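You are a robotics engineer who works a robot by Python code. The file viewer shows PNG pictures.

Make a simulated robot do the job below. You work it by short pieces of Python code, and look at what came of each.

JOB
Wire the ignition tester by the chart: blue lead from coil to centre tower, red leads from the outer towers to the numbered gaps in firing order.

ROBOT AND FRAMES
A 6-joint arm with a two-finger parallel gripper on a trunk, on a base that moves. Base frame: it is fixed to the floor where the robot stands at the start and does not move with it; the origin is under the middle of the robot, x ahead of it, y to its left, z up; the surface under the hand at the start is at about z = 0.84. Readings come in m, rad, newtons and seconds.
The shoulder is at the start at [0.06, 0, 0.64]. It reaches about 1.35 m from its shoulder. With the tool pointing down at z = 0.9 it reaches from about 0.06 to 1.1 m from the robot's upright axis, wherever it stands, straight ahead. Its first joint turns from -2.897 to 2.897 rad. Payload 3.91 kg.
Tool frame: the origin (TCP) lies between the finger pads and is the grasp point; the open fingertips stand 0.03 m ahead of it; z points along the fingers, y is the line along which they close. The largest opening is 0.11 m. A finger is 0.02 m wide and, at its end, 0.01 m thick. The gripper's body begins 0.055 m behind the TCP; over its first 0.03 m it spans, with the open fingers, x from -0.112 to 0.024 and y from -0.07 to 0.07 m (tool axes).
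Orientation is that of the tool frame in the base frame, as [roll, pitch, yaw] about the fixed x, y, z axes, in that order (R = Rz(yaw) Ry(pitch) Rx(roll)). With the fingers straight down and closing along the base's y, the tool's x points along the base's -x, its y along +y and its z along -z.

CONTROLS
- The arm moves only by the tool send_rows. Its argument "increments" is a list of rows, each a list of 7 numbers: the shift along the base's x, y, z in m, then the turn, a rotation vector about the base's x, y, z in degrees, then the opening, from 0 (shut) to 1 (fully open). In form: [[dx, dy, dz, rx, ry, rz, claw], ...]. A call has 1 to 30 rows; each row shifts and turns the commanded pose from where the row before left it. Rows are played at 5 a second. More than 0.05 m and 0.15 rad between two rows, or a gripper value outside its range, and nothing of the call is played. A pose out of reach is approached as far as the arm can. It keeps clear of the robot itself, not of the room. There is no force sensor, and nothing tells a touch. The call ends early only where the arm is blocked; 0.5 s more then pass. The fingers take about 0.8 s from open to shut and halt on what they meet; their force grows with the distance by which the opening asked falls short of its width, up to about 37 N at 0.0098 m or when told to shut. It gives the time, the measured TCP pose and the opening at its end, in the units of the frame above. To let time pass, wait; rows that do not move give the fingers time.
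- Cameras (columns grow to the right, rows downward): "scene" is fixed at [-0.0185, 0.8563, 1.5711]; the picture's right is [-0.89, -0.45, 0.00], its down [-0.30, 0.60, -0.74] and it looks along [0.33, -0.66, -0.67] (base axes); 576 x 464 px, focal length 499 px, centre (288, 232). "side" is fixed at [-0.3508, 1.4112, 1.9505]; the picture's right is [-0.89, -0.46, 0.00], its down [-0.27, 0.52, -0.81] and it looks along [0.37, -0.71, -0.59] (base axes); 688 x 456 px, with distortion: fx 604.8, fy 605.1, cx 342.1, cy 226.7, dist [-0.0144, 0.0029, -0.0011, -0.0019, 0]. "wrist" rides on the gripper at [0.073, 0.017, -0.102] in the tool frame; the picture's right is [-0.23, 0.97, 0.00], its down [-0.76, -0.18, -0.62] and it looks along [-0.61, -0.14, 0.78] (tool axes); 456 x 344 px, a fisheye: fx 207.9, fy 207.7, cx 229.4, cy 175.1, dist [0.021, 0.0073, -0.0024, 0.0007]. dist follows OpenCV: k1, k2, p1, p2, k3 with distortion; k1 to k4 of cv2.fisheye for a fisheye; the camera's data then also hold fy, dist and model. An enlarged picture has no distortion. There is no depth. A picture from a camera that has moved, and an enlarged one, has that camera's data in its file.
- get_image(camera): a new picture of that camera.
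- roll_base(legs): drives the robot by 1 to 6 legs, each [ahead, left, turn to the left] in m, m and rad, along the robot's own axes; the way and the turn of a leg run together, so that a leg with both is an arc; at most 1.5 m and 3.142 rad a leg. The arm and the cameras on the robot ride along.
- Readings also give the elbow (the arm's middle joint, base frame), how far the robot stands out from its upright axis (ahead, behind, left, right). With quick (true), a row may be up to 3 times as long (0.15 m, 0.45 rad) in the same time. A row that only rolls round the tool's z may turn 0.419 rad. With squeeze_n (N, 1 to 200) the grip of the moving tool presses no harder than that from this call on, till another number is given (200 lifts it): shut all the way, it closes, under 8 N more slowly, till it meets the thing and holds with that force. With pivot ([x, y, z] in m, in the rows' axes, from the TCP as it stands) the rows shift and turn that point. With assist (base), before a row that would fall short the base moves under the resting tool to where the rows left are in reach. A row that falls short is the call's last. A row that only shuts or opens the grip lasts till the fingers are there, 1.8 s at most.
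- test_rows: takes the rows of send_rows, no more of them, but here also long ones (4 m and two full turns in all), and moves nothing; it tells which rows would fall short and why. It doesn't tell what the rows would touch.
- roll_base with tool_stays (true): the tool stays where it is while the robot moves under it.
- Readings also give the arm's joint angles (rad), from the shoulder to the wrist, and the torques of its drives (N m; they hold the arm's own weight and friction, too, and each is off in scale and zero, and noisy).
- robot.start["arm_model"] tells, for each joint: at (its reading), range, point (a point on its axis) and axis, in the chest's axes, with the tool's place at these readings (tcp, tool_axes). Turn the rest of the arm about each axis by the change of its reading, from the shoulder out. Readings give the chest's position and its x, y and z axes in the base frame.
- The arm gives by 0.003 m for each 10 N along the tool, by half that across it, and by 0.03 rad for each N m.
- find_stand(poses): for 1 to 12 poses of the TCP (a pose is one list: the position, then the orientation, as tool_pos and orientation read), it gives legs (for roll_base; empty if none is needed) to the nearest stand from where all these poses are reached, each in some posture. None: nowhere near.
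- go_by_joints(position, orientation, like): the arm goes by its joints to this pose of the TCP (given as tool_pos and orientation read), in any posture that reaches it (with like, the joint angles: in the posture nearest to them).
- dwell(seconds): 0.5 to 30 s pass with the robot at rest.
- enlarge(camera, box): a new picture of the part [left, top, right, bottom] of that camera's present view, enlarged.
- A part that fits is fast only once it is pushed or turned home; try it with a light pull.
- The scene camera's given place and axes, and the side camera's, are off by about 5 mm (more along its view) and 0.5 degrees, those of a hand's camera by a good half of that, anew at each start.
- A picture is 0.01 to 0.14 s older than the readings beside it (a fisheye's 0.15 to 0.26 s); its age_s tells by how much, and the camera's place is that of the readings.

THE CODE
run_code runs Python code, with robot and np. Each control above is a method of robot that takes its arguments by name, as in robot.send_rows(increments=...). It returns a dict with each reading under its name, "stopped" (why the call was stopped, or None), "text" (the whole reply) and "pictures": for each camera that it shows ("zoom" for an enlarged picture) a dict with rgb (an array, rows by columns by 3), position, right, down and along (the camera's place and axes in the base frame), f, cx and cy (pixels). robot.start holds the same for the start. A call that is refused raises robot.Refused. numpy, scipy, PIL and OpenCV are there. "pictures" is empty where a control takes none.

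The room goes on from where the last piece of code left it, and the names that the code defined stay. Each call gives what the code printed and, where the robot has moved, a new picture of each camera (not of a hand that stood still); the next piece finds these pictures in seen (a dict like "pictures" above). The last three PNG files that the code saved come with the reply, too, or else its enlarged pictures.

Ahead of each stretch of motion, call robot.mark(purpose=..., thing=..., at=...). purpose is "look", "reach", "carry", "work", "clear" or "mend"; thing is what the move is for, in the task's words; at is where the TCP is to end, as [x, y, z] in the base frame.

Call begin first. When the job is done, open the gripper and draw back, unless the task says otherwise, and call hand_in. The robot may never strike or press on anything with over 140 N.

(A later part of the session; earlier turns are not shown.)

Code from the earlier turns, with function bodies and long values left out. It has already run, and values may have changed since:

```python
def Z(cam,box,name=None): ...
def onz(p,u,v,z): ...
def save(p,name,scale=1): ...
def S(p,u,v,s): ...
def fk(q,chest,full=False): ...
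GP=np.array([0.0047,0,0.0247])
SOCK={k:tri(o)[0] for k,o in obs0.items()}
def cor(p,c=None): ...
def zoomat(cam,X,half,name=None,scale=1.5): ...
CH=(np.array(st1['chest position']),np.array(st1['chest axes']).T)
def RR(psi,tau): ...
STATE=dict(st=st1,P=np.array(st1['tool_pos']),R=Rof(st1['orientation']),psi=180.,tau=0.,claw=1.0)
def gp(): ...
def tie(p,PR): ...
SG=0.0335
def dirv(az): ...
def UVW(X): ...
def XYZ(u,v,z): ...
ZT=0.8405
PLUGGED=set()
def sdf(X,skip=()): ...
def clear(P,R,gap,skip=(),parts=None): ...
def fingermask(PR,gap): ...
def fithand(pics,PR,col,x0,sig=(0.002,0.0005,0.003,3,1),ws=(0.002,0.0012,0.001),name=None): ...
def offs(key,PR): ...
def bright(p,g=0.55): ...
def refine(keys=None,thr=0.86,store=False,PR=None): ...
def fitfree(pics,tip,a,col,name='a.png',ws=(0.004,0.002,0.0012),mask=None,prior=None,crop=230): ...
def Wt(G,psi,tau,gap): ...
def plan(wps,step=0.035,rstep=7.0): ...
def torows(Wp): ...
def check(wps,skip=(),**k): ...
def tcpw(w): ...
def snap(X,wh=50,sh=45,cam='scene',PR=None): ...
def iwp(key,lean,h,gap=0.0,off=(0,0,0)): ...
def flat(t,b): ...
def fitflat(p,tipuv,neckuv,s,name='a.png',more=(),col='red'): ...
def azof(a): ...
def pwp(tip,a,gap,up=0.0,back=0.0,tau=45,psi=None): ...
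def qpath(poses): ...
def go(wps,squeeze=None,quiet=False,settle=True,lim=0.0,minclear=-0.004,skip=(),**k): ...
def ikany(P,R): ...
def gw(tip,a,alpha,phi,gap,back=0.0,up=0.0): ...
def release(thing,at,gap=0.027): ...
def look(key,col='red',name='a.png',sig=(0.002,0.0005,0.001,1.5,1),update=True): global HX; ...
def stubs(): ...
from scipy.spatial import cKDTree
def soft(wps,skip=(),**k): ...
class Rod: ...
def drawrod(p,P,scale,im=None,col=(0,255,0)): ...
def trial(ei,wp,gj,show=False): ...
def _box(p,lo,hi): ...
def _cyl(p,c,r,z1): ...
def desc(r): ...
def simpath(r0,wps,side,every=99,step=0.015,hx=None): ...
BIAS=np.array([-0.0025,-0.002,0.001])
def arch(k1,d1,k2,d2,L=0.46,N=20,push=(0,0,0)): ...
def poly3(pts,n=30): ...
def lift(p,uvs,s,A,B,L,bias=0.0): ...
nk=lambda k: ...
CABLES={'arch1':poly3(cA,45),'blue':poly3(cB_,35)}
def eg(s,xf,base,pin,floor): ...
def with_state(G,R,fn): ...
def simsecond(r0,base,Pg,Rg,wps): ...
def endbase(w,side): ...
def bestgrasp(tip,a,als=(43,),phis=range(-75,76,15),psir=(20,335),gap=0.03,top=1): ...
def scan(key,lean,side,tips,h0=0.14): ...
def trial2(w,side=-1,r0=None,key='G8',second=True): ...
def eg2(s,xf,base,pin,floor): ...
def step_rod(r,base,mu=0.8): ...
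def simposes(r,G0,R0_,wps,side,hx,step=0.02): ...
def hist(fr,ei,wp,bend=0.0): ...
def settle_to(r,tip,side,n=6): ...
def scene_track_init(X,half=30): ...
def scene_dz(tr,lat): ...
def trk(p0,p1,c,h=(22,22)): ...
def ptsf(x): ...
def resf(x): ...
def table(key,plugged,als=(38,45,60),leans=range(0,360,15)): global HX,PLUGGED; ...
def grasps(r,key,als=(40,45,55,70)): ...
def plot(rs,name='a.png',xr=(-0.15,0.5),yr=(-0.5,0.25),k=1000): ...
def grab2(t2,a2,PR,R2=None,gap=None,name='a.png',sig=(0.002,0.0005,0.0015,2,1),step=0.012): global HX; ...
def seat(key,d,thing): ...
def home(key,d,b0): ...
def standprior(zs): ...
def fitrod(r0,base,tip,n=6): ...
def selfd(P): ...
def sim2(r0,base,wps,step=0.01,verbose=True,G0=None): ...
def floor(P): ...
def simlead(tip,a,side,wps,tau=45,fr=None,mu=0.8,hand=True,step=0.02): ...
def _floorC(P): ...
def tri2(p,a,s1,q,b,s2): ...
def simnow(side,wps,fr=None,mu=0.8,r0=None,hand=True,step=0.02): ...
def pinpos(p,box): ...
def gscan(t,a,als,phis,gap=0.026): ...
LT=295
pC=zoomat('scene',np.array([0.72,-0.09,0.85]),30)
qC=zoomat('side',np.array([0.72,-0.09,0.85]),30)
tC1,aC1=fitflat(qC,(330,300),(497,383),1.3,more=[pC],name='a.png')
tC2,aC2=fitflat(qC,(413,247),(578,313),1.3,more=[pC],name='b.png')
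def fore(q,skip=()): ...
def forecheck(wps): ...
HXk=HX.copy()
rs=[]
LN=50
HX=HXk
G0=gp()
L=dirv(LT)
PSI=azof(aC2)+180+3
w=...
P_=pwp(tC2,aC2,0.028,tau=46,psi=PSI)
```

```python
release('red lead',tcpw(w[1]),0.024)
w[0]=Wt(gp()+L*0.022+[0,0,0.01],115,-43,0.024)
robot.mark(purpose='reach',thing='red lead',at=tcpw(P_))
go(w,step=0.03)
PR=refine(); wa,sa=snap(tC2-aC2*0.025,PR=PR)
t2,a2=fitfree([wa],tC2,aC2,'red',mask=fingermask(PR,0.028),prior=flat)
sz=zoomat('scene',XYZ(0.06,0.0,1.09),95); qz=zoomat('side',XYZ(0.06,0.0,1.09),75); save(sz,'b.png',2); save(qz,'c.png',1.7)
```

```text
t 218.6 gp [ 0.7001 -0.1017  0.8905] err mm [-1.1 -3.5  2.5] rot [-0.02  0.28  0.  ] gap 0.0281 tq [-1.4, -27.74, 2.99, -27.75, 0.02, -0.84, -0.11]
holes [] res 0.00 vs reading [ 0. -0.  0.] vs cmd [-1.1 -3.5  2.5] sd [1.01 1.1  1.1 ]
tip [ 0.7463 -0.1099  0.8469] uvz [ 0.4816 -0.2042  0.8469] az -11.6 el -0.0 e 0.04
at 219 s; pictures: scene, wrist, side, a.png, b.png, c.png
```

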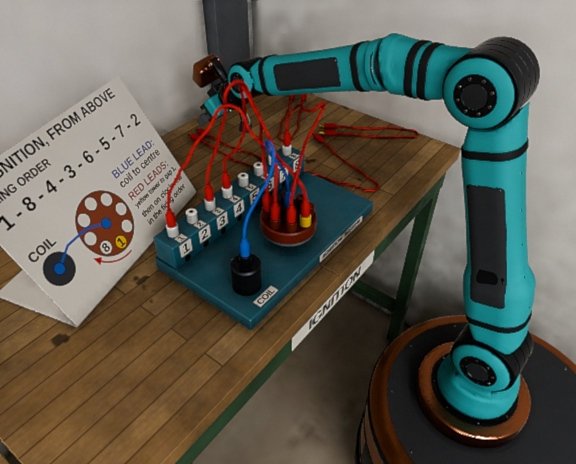

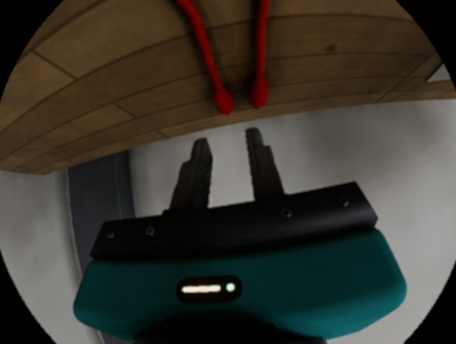

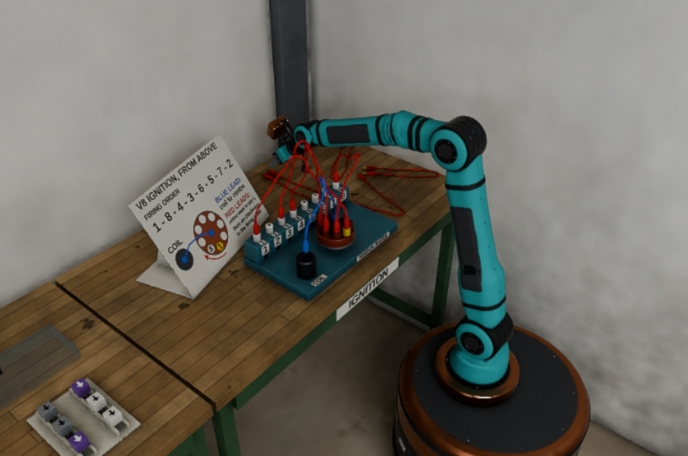

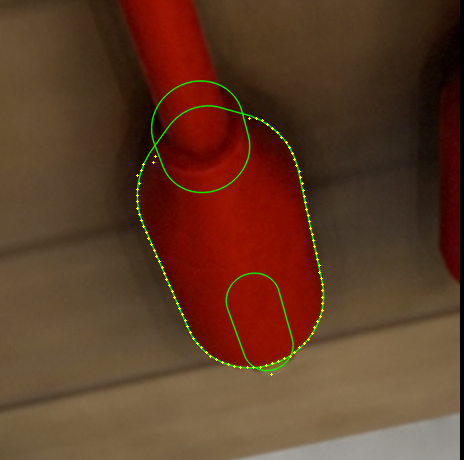

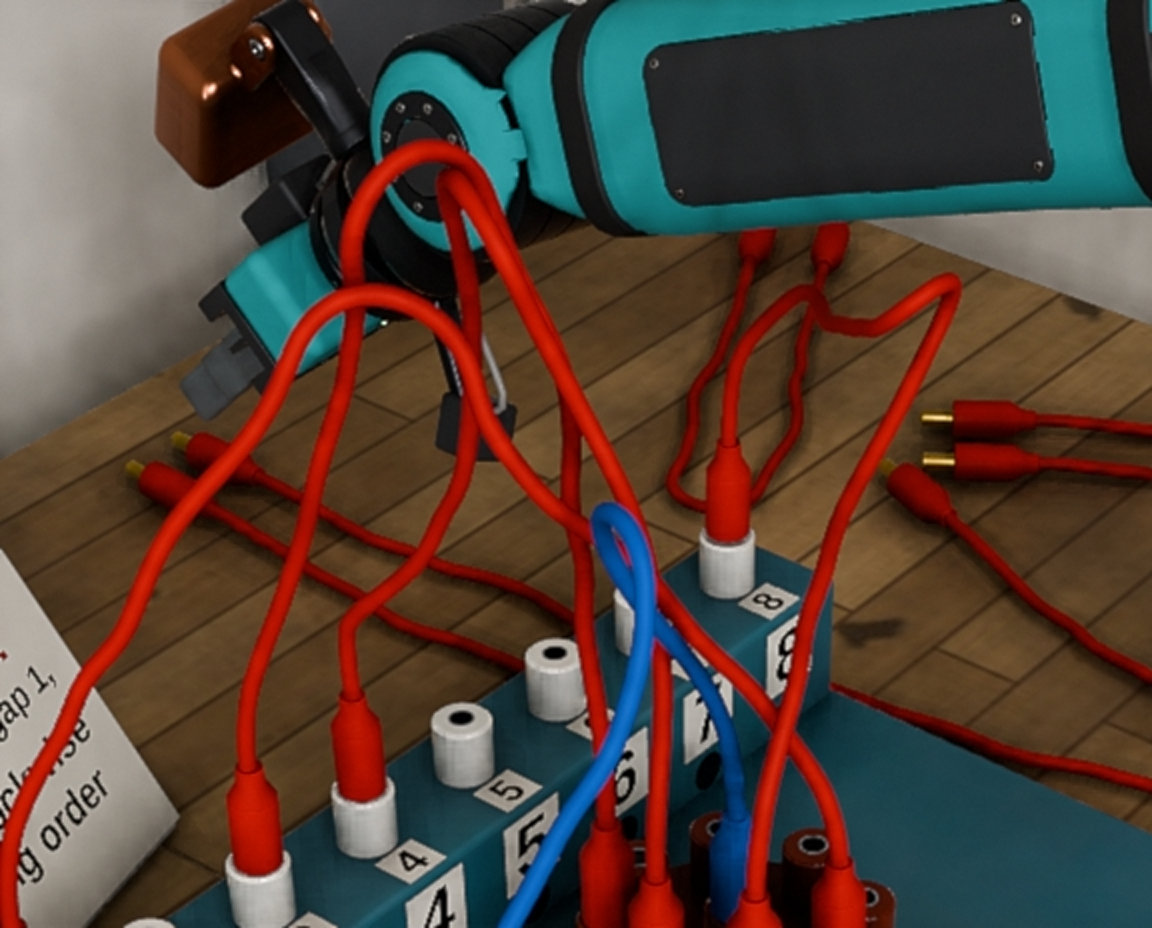

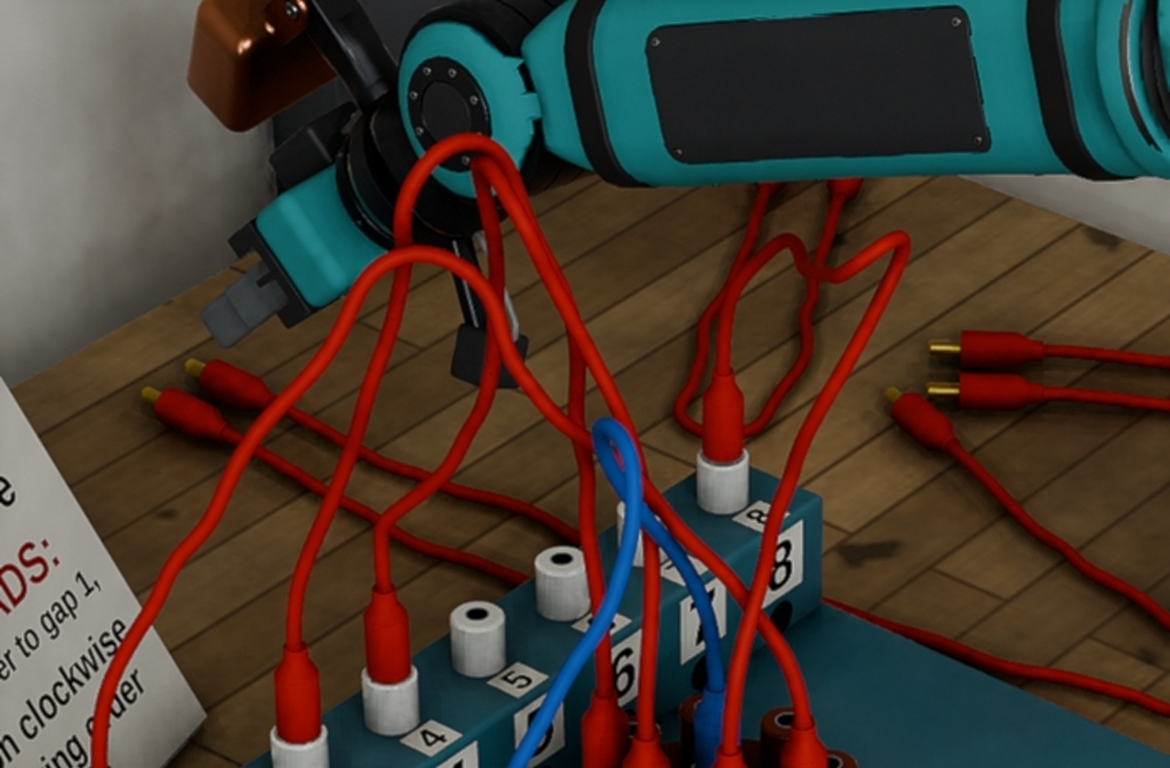

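```python
t3,a3=fitfree([wa,sa],t2,a2,'red',mask=fingermask(PR,0.028),prior=lambda t,b:np.array([b[2]/0.01]),name='a.png')
wn=snap(tC1-aC1*0.025,PR=PR)[0]
tn,an=fitfree([wn],tC1+(t3-tC2),aC1,'red',prior=lambda t,b:np.array([b[2]/0.01,(t[2]-t3[2])/0.0003]),name='b.png')
Gq=t3-a3*SG; n_=np.cross([0,0,1.],a3); print('neighbour axis at',((tn+an*((Gq-tn)@an))-Gq)@n_, 'lateral wrist-only vs joint',((t2-a2*SG)-Gq)@n_)
```

```text
tip [ 0.7428 -0.1095  0.8491] uvz [ 0.4781 -0.2044  0.8491] az -12.4 el -0.1 e 0.19
tip [ 0.7499 -0.0795  0.8471] uvz [ 0.4794 -0.1736  0.8471] az -13.1 el 0.0 e 0.06
neighbour axis at 0.031224640919187478 lateral wrist-only vs joint -0.0001526411965868062
at 219 s; pictures: a.png, b.png
```

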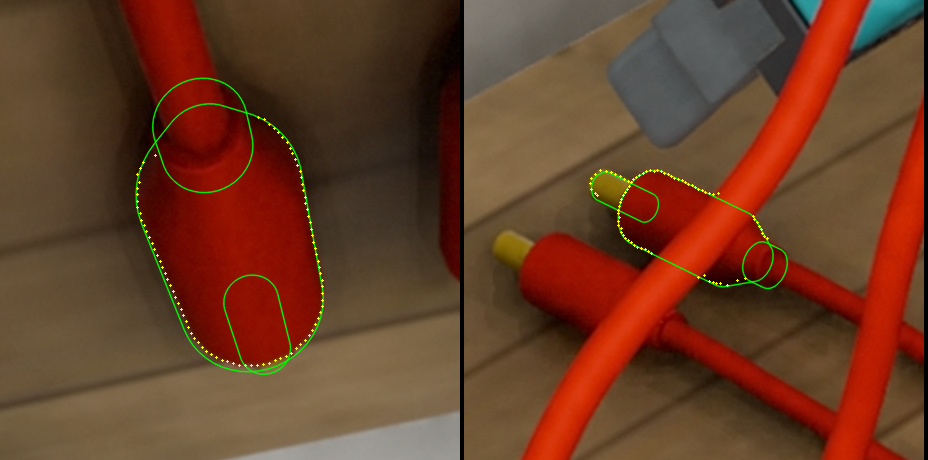

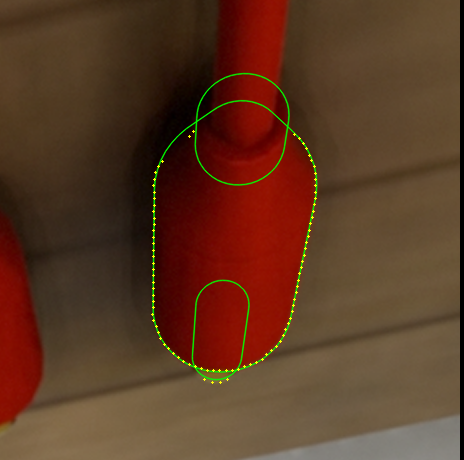

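```python
tm=(t2+t3)/2-n_*0.0004; tm[2]=0.8483
grab2(tm,a3,PR,RR(168.3,46.5),gap=0.0238)
```

```text
dG [ 0.0116 -0.0011 -0.0421] axis in tool [-0.687  -0.0129  0.7265]
t 220.4 gp [ 0.7101 -0.103   0.8479] err mm [-2.8 -3.6  2.1] rot [0.05 0.07 0.14] gap 0.0157 tq [-0.81, -27.36, 2.85, -26.33, -0.04, -0.92, 0.03]
HX [-1.1   0.28  0.51] [40.8 -0.1] e 0.06
at 220 s; pictures: scene, wrist, side, a.png
```

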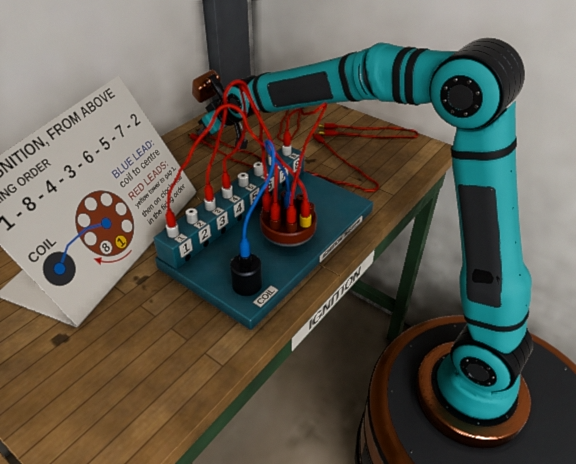

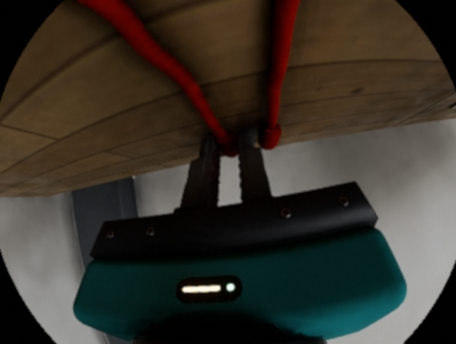

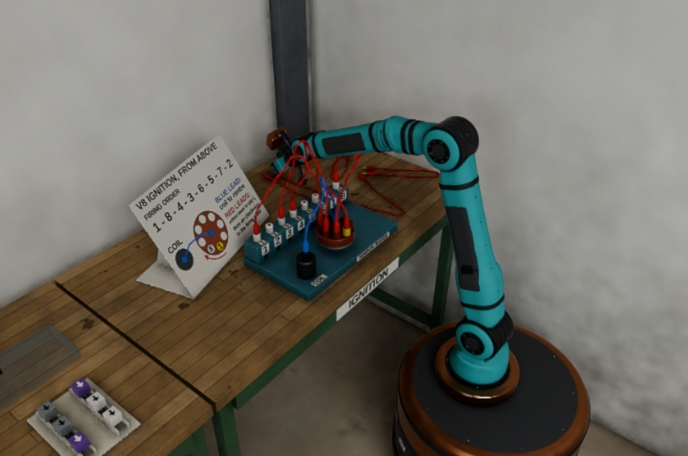

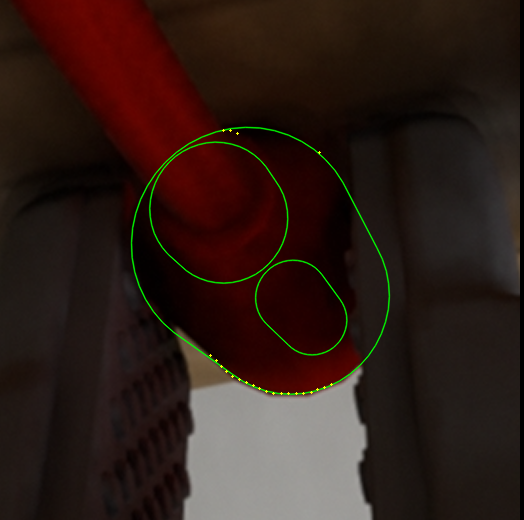

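```python
HX=np.array([-0.0005,0,0,1043,1000.]); nk_=lambda k:SOCK[k]+[0,0,0.039]
PH=lift(sz,[(735,370),(775,310),(810,292),(830,322),(875,325),(920,290),(950,280),(945,330),(900,420),(850,510),(815,620),(780,760)],2,nk_('G8'),nk_('T2'),0.44)
PB=lift(sz,[(350,615),(410,570),(462,490),(472,350),(455,230),(447,180),(490,210),(550,350),(610,470),(655,600),(657,780)],2,nk_('G4'),nk_('T3'),0.45)
PD=lift(sz,[(255,680),(300,570),(335,420),(352,260),(385,170),(435,148),(480,190),(520,280),(568,420),(585,600),(600,760)],2,nk_('G3'),nk_('T4'),0.45)
im=None
for k_,P in (('H',PH),('B',PB),('D',PD)): CABLES[k_]=poly3(P,45); im=drawrod(qz,P,1.7,im); print(k_,UVW(P[::2]).round(2).tolist())
save(im,'b.png')
for k_ in ('G8',): CABLES['s'+k_]=np.array([SOCK[k_]+[0,0,z] for z in np.arange(-0.02,0.05,0.008)])
G=gp(); LN=49
w=[Wt(G+[0,0.0,0.06],171,38,0),Wt(XYZ(0.40,-0.16,1.0),218,6,0),Wt(XYZ(0.31,-0.085,1.025),255,-22,0),iwp(XYZ(0.20,-0.07,0.9476),64,0.03),iwp('G6',LN,0.007)]
check(w,skip=['G6']); soft(w); forecheck(w); print(qpath(torows(plan(w))[1])[:,4].round(2))
rs=[]
for fr,mu in ((0.003,0.8),(0.006,1.2)):
    r=simnow(1,w+[iwp('G6',LN,-0.0145)],fr=fr,mu=mu,step=0.012); rs.append(r); print(desc(r),grasps(r,'G6',(44,55)))
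plot(rs+[rs[0].hist[i] for i in np.linspace(5,len(rs[0].hist)-8,5).astype(int)])
```

```text
H [[0.14, -0.18, 0.99], [0.12, -0.17, 1.05], [0.07, -0.14, 1.07], [0.02, -0.12, 1.11], [-0.01, -0.08, 1.13], [-0.02, -0.02, 1.1], [-0.03, 0.02, 1.03]]
B [[0.14, 0.02, 0.99], [0.12, 0.01, 1.04], [0.11, -0.01, 1.11], [0.1, 0.01, 1.17], [0.04, 0.03, 1.15], [0.0, 0.03, 1.08], [0.0, 0.04, 0.99]]
D [[0.14, 0.08, 0.99], [0.14, 0.05, 1.05], [0.14, 0.0, 1.13], [0.11, 0.0, 1.18], [0.06, 0.02, 1.16], [0.03, 0.03, 1.07], [0.03, 0.03, 0.99]]
rows 23 qmin [-0.2   0.17  1.14 -0.6   0.48 -1.27] qmax [ 0.22  0.39  1.68  0.14  1.96 -0.06] dq 0.19 ok edge 0.109 maxrow 0.035
   {'finger': (0.033, 'table', 0), 'rail': (0.0398, 'pG4', 22), 'copper': (0.0099, 'chart', 15)}
   cables near: {'D': (0.002, 'rail', 20), 'G4': (0.002, 'rail', 22), 'B': (0.005, 'rail', 22), 'G3': (0.01, 'body', 22)}
   forearm 0 (0.067, 'pG8', {'G8': -0.002})
[0.48 0.67 0.83 0.95 1.06 1.16 1.25 1.34 1.43 1.51 1.58 1.62 1.64 1.65 1.66 1.66 1.68 1.73 1.78 1.84 1.89 1.93 1.96]
tip uvz [ 0.32  -0.109  0.843] az 13 el -10 apex uvz [ 0.141 -0.257  0.958]  [(0.005, 55, -15, 183)]
tip uvz [ 0.332 -0.134  0.843] az 7 el -13 apex uvz [ 0.14  -0.258  0.963]  [(-0.006, 44, -45, 154), (0.01, 55, 0, 187)]
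at 220 s; pictures: b.png, a.png
```

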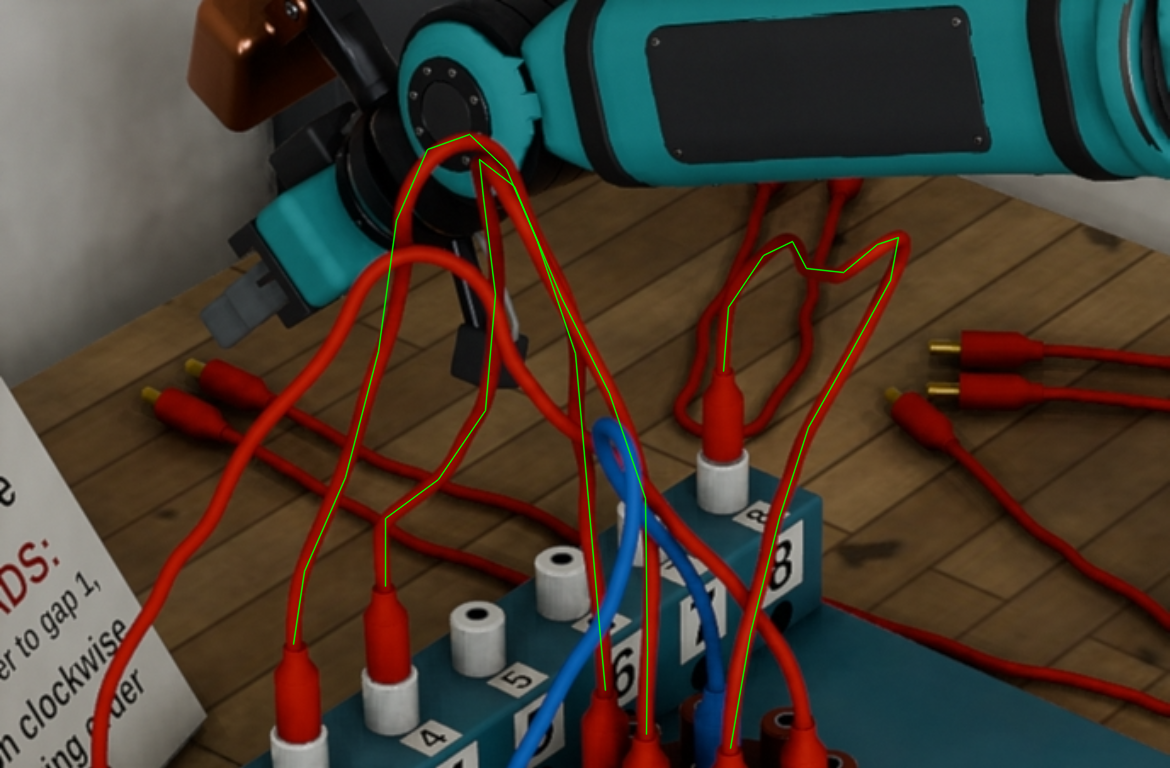

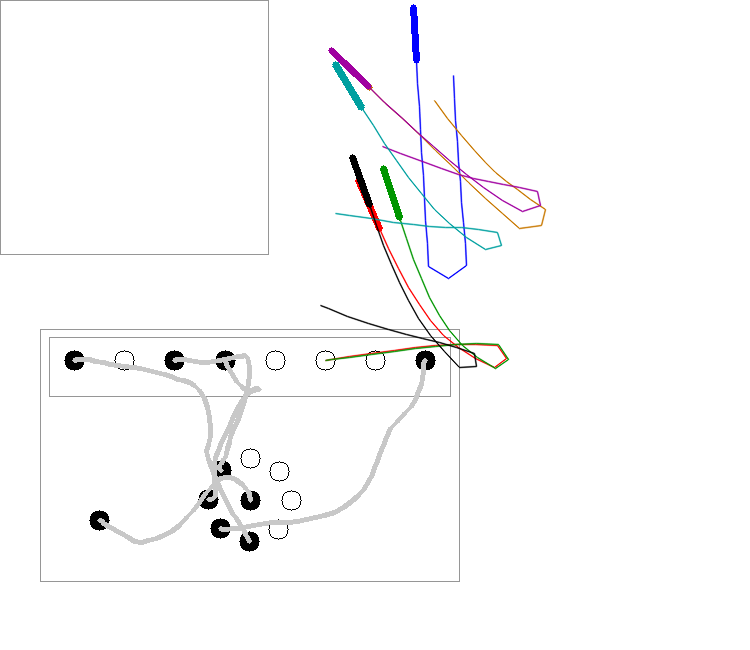

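```python
w=[Wt(G+[0,0.0,0.06],171,38,0),Wt(XYZ(0.39,-0.17,1.005),216,8,0),Wt(XYZ(0.29,-0.105,1.03),252,-20,0),iwp(XYZ(0.195,-0.075,0.9476),63,0.03),iwp('G6',LN,0.007)]
check(w,skip=['G6'])
cmin=min(min(x[0] for x in clear(P+BIAS,R,0.0172,['G6']) if x[2]=='chart') if any(x[2]=='chart' for x in clear(P+BIAS,R,0.0172,['G6'])) else 1 for P,R in torows(plan(w))[1]); print(cmin)
if cmin>0.02:
    robot.mark(purpose='carry',thing='red lead',at=tcpw(w[-1]))
    go(w,skip=['G6'],step=0.03)
    PR,d=look('G6',sig=(0.002,0.0005,0.0015,2,1))
    big=tie(Z('wrist',[40,20,240,200]),PR); save(bright(big,0.7),'c.png',2)
```

```text
rows 22 qmin [-0.2   0.17  1.18 -0.6   0.48 -1.25] qmax [ 0.23  0.36  1.68  0.15  1.96 -0.06] dq 0.19 ok edge 0.119 maxrow 0.036
   {'finger': (0.0337, 'table', 0), 'rail': (0.0398, 'pG4', 21), 'copper': (0.0221, 'pG4', 21)}
0.0378
t 225.9 gp [0.436  0.0819 0.9915] err mm [-1.3 -1.   4.4] rot [-0.06  0.41 -0.01] gap 0.0157 tq [-1.44, -23.92, 2.88, -25.69, -0.74, 1.44, 0.08]
holes ['T5', 'T6', 'T7', 'T8'] res 0.15 vs reading [-1.1 -0.5 -0.3] vs cmd [-2.4 -1.5  4.1] sd [0.29 0.21 0.53]
in hand [-0.76  0.17  0.27] [42.7  0.1] e 0.06
tip-hole mm [-0.35  0.64  9.83] axis [-0.014 -0.004 -1.   ]
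at 226 s; pictures: scene, wrist, side, a.png, c.png
```

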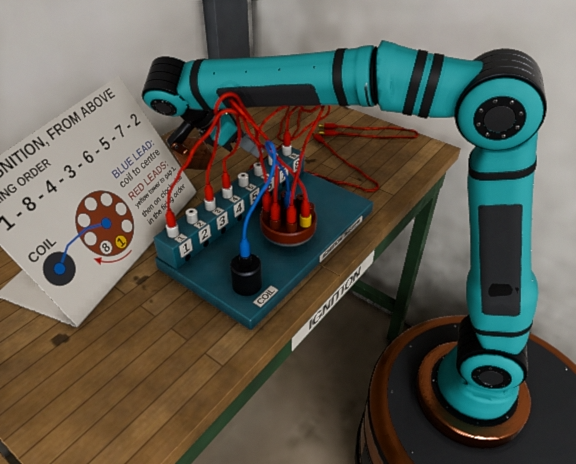

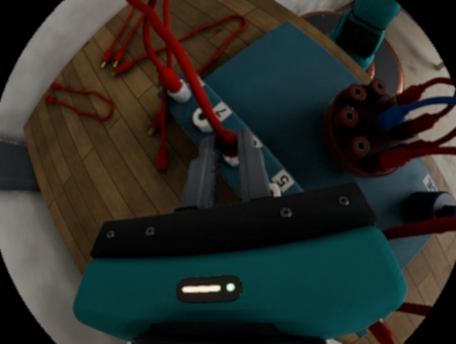

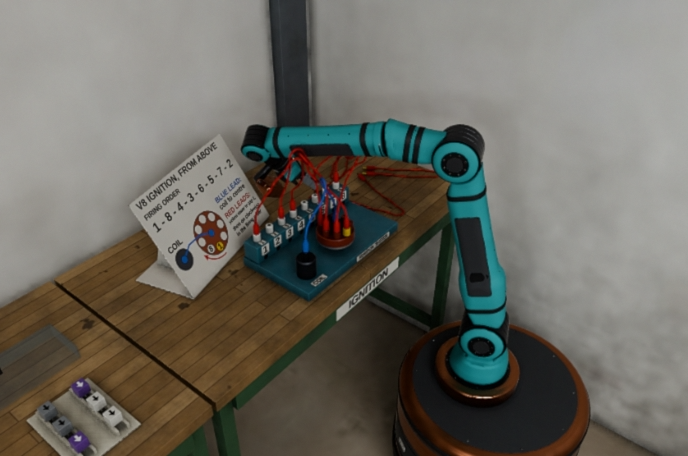

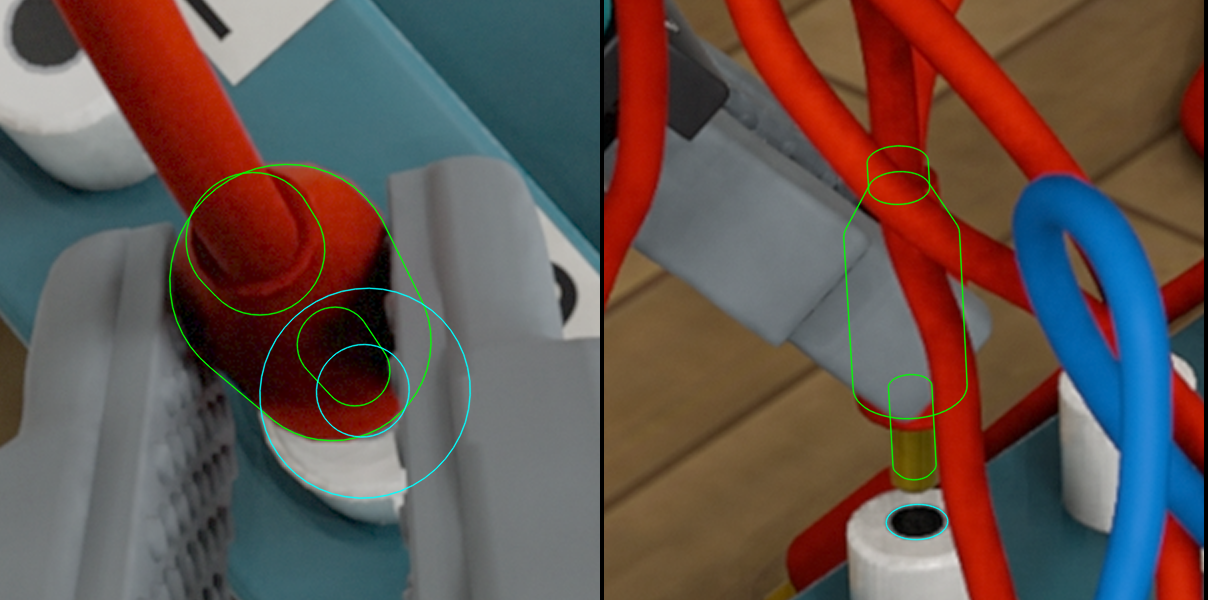

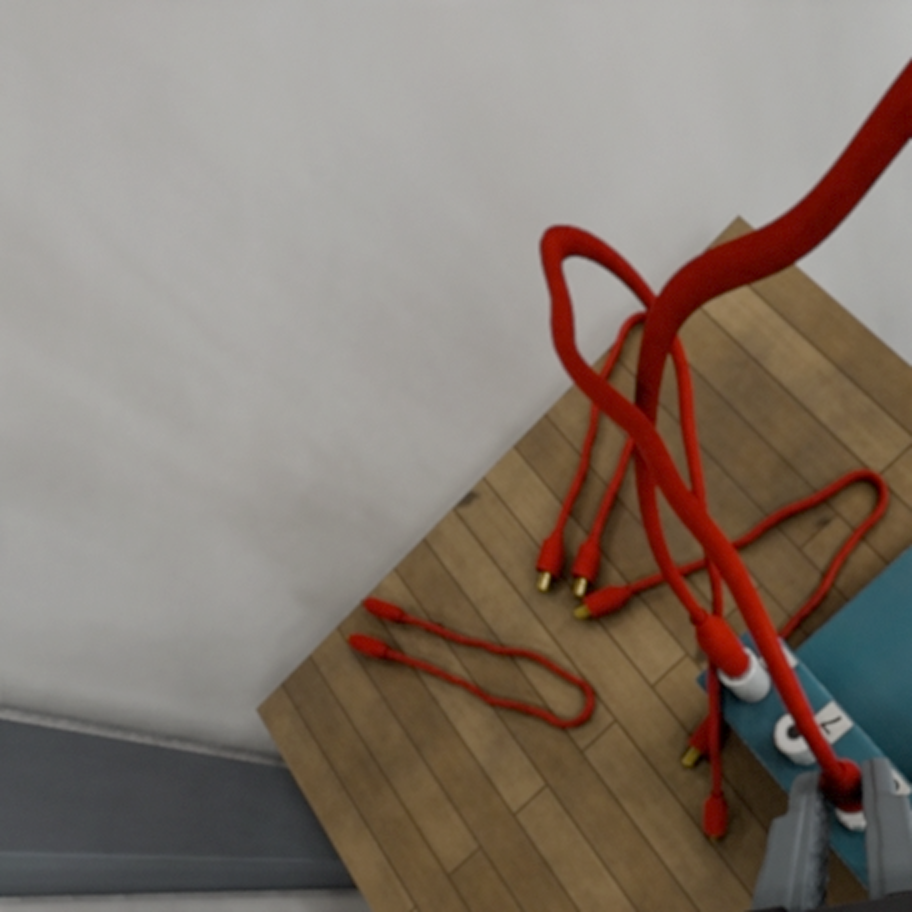

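```python
def look2(key,PR,cams=('scene',),half=24):
    """pin tip and body edge from the fixed cameras, together with the wrist picture"""
    global HX
    w=tie(Z('wrist',[185,95,275,185]),PR); pics=[w]+[zoomat(c,SOCK[key]+[0,0,0.018],half) for c in cams]
    x,e=fithand(pics,PR,'red',HX,sig=(0.002,0.0005,0.003,2,1),name='a.png',ws=(0.0025,0.0015,0.001)); print('in hand',(x[:3]*1000).round(2),(x[3:]-1000).round(1),'e %.2f'%e)
    return x
x=look2('G6',PR,('scene','side'))
```

```text
in hand [ 0.18 -0.23  3.07] [43.6  0.1] e 0.11
at 226 s; pictures: a.png
```

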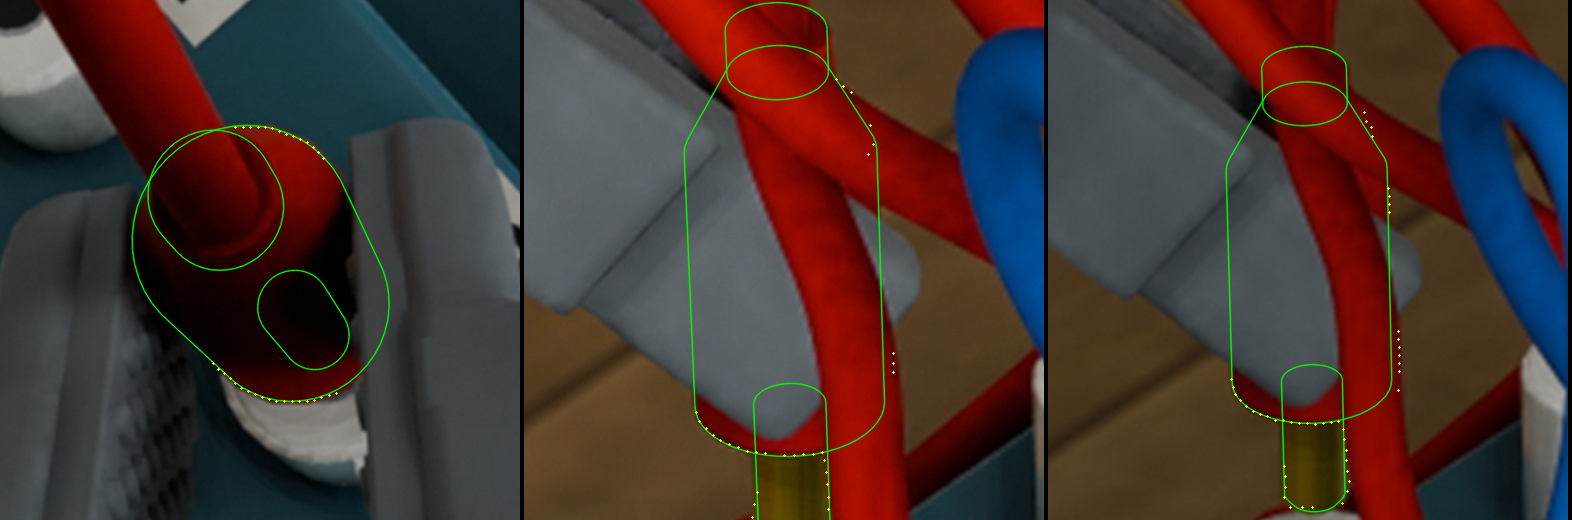

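```python
HX=x.copy(); HX[1]=-0.0001
d=offs('G6',PR)
d=seat('G6',d,'red lead')
PR=refine(); z1=zoomat('scene',SOCK['G6']+[0,0,0.01],30); wz=tie(Z('wrist',[125,115,205,195]),PR)
save(bright(z1,.8),'a.png',1.3); save(bright(wz,.8),'b.png',1.5)
```

```text
tip-hole mm [-0.38  0.16  7.04] axis [-0.002  0.007 -1.   ]
holes ['T5', 'T6', 'T7', 'T8'] res 0.15 vs reading [-1.1 -0.5 -0.3] vs cmd [-2.4 -1.5  4.1] sd [0.29 0.21 0.53]
t 227.2 gp [0.4359 0.0799 0.9768] err mm [-1.7 -2.9  2.8] rot [-0.02 -0.07  0.03] gap 0.0157 tq [-2.14, -23.47, 3.08, -23.59, -0.11, 1.32, -0.09]
holes ['T5', 'T6', 'T7', 'T8'] res 0.18 vs reading [-1.3  0.9  1.4] vs cmd [-3.1 -2.   4.2] sd [0.35 0.23 0.67]
tip-hole mm [-0.4  -0.38 -5.89] axis [ 0.004  0.009 -1.   ]
t 228.5 gp [0.4354 0.0811 0.969 ] err mm [-2.2 -1.6  7.7] rot [-0.22  0.23 -0.  ] gap 0.0157 tq [-1.48, -18.72, 2.51, -18.44, 0.75, -0.6, 0.08]
holes ['T5', 'T6', 'T7', 'T8'] res 0.20 vs reading [-0.6 -0.1 -0.2] vs cmd [-2.8 -1.7  7.5] sd [0.3  0.21 0.5 ]
tip-hole mm [ -0.3   -0.29 -15.43] axis [ 0.001  0.005 -1.   ]
holes ['T5', 'T6', 'T7', 'T8'] res 0.20 vs reading [-0.6 -0.1 -0.2] vs cmd [-2.8 -1.7  7.5] sd [0.3  0.21 0.5 ]
t 229.4 gp [0.4353 0.081  0.969 ] err mm [-2.3 -1.8  1.4] rot [ 0.23  0.05 -0.16] gap 0.0157 tq [-1.29, -28.25, 1.83, -28.97, -1.25, 1.83, -0.03]
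holes ['T5', 'T6', 'T7', 'T8'] res 0.12 vs reading [-0.5 -0.3  0. ] vs cmd [-2.8 -2.   1.4] sd [0.29 0.21 0.5 ]
tip-hole mm [ -0.12  -0.31 -15.13] axis [ 0.004  0.012 -1.   ]
HOLDS G6
holes ['T5', 'T6', 'T7', 'T8'] res 0.12 vs reading [-0.5 -0.3  0. ] vs cmd [-2.8 -2.   1.4] sd [0.29 0.21 0.5 ]
at 229 s; pictures: scene, wrist, side, a.png, b.png
```

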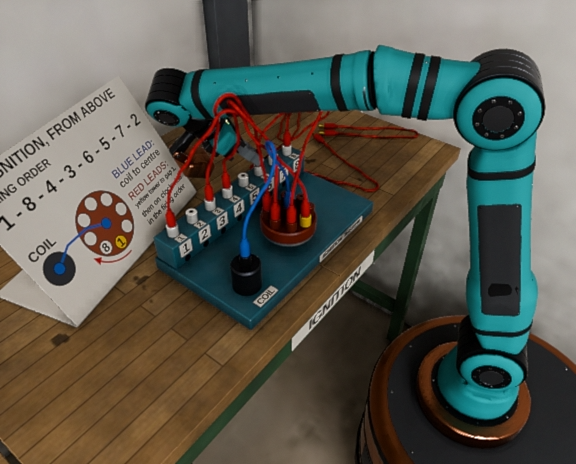

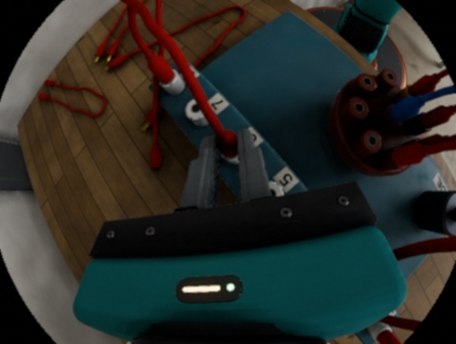

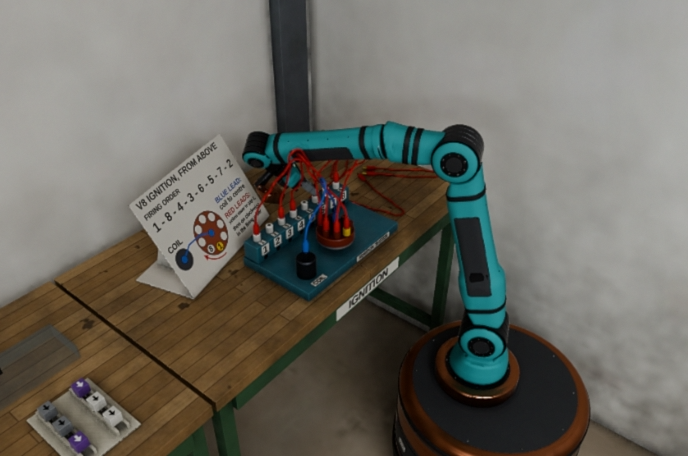

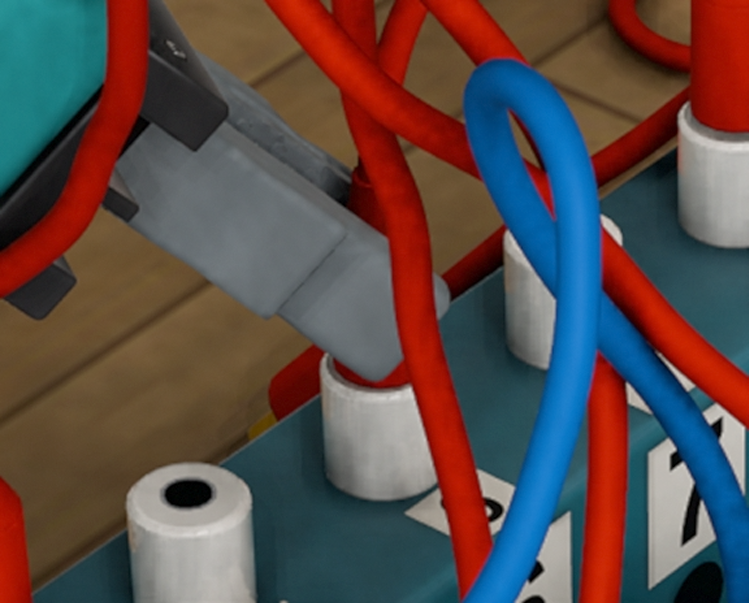

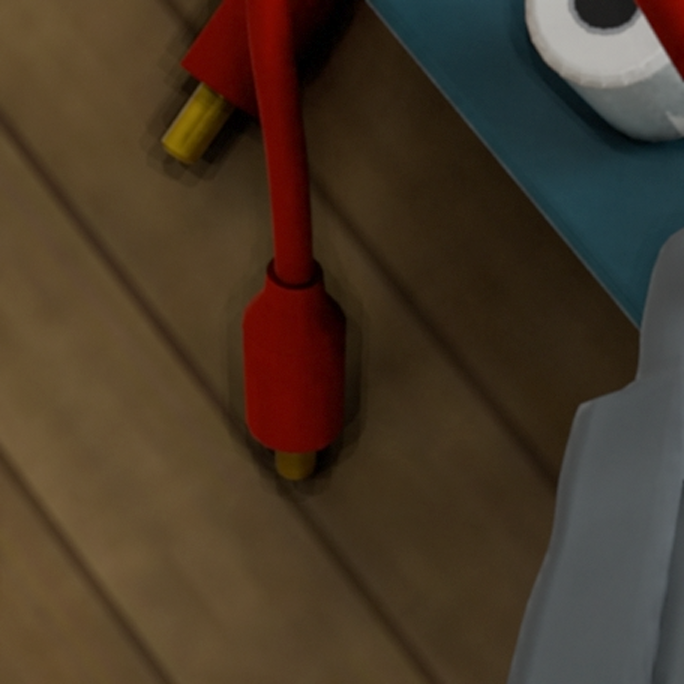

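```python
t0=onz(*S(cor(wz),295,472,1.5),ZT+0.003); n0=onz(*S(cor(wz),294,270,1.5),ZT+0.028); a0=(t0-n0)/np.linalg.norm(t0-n0); print(t0,a0)
tF,aF=fitfree([wz],t0,a0,'red',prior=standprior(ZT))
gscan(tF,aF,(45,52,58,64),(15,0,-15,-30))
baseC=endbase((gp(),STATE['R'],0),1); rC=fitrod(rs[1],baseC,tF+[0,0,0.001]); print(desc(rC))
big=tie(Z('wrist',[40,0,240,200]),PR); save(drawrod(bright(big,.7),rC.P,2),'b.png')
sz=zoomat('scene',XYZ(0.14,-0.15,0.98),60); save(drawrod(sz,rC.P,2),'c.png')
```

```text
[ 0.5213 -0.0136  0.8435] [ 0.778   0.2513 -0.5759]
tip [ 0.5208 -0.0148  0.8425] uvz [ 0.2423 -0.1533  0.8425] az 3.2 el -47.6 e 0.08
45 15: cam-pG8 9 rail-row 12 | 0: cam-pG8 9 finger-table 21 | -15: cam-pG8 11 finger-table 17 | -30: finger-table 12 cam-pG8 13
52 15: finger-table 15 rail-row 20 | 0: finger-table 19 cam-pG8 25 | -15: finger-table 15 cam-pG8 27 | -30: finger-table 11 cam-pG8 29
58 15: finger-table 14 rail-row 28 | 0: finger-table 18 cam-pG8 40 | -15: finger-table 14 cam-pG8 41 | -30: finger-table 10 copper-table 33
64 15: finger-table 12 rail-row 35 | 0: finger-table 16 copper-table 48 | -15: finger-table 12 copper-table 37 | -30: finger-table 8 copper-table 22
tip uvz [ 0.243 -0.153  0.843] az 18 el -30 apex uvz [ 0.114 -0.266  1.039]
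at 229 s; pictures: a.png, b.png, c.png
```

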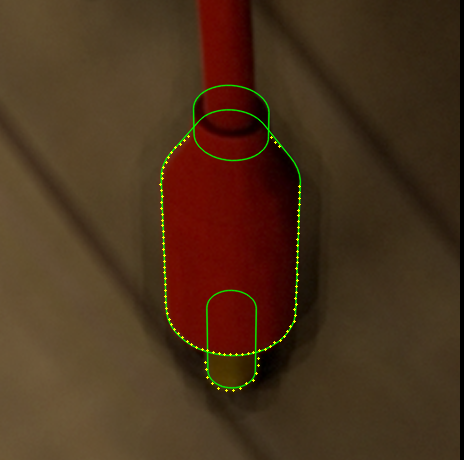

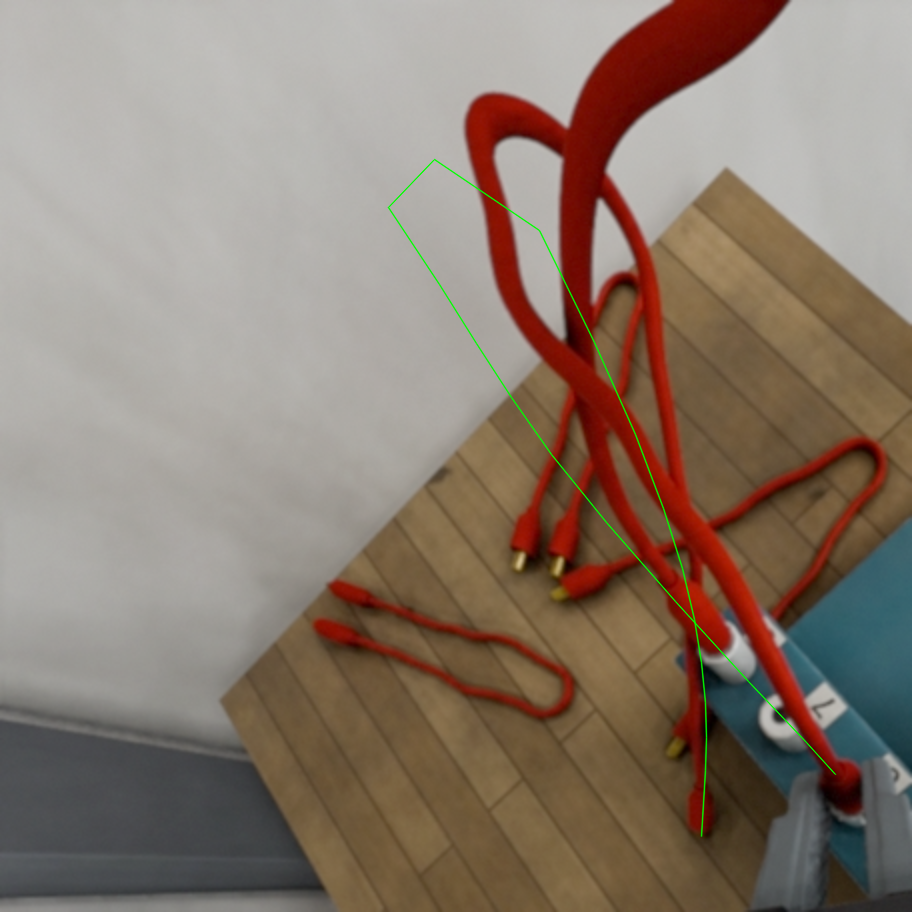

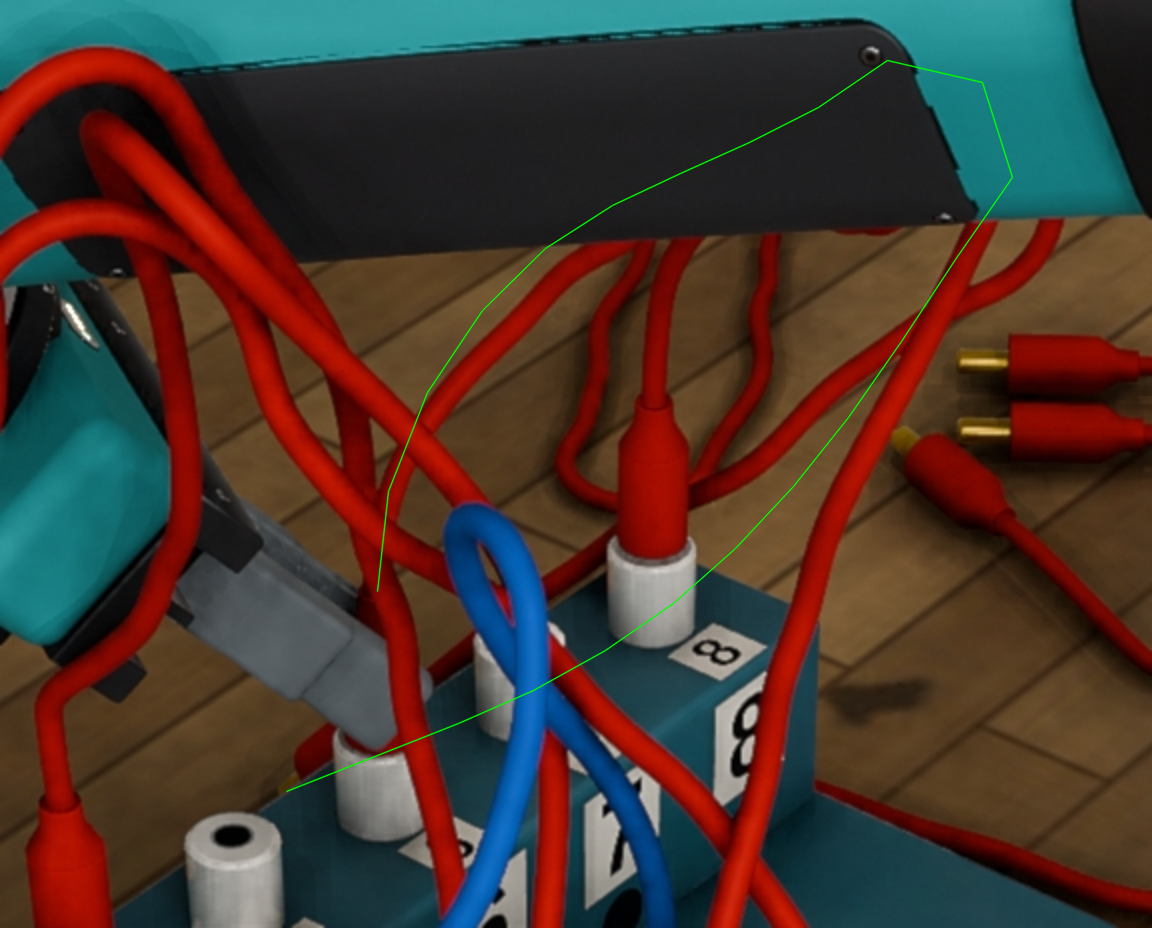

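```python
CABLES['C']=poly3(np.array([XYZ(*p) for p in [(0.14,-0.075,0.99),(0.138,-0.085,1.03),(0.13,-0.12,1.055),(0.115,-0.17,1.065),(0.10,-0.22,1.07),(0.08,-0.25,1.06),(0.10,-0.24,1.01),(0.15,-0.2,0.95),(0.19,-0.17,0.905)]]),30); CABLES['Cl']=CABLES.pop('C')
G0=gp(); L=dirv(49); AL,PH_=54,0
w=[Wt(G0+L*0.022+[0,0,0.006],229,-41,0.027),Wt(XYZ(0.215,-0.07,0.99),216,-26,0.027),Wt(XYZ(0.265,-0.135,0.945),192,-14,0.027),gw(tF,aF,AL,PH_,0.027,back=0.028)]
check(w); soft(w,skip=['G6']); forecheck(w)
P_=gw(tF,aF,AL,PH_,0.027); soft(w+[P_],skip=['G6'])
```

```text
rows 10 qmin [-0.19  0.21  1.41 -0.43  1.51 -0.69] qmax [ 0.12  0.27  1.61 -0.04  1.92 -0.17] dq 0.08 ok edge 0.147 maxrow 0.033
   {'finger': (0.0116, 'pG6', 0), 'rail': (0.0345, 'pG4', 0), 'copper': (0.0276, 'chart', 3)}
   cables near: {'Cl': (0.024, 'finger', 0), 'G3': (0.014, 'body', 0), 'G4': (0.004, 'rail', 0), 'B': (0.007, 'rail', 0), 'D': (0.002, 'rail', 0)}
   forearm 9 (0.108, 'pG8', {})
   cables near: {'Cl': (0.024, 'finger', 0), 'G3': (0.014, 'body', 0), 'G4': (0.004, 'rail', 0), 'B': (0.006, 'rail', 0), 'D': (0.002, 'rail', 0), 'G8': (0.022, 'cam', 10)}
at 229 s; pictures: none, as the robot has not moved
```

```python
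release('red lead',tcpw(w[0]),0.027)
w[0]=Wt(gp()+L*0.022+[0,0,0.006],229,-41,0.027)
robot.mark(purpose='reach',thing='red lead',at=tcpw(P_))
go(w,step=0.03)
PR=refine(); wa,sa=snap(tF-aF*0.025,PR=PR)
t2,a2=fitfree([wa],tF,aF,'red',mask=fingermask(PR,0.027),prior=standprior(ZT))
save(sa,'b.png',1.3)
```

```text
t 233.0 gp [ 0.519  -0.015   0.8889] err mm [-2.5 -2.1  3.8] rot [-0.08 -0.13  0.16] gap 0.0273 tq [-2.5, -27.46, 3.05, -26.54, -0.14, 0.87, -0.02]
holes [] res 0.00 vs reading [0. 0. 0.] vs cmd [-2.5 -2.1  3.8] sd [1.09 1.11 1.01]
tip [ 0.5206 -0.0139  0.8425] uvz [ 0.2419 -0.1524  0.8425] az 3.4 el -47.8 e 0.07
at 233 s; pictures: scene, wrist, side, a.png, b.png
```

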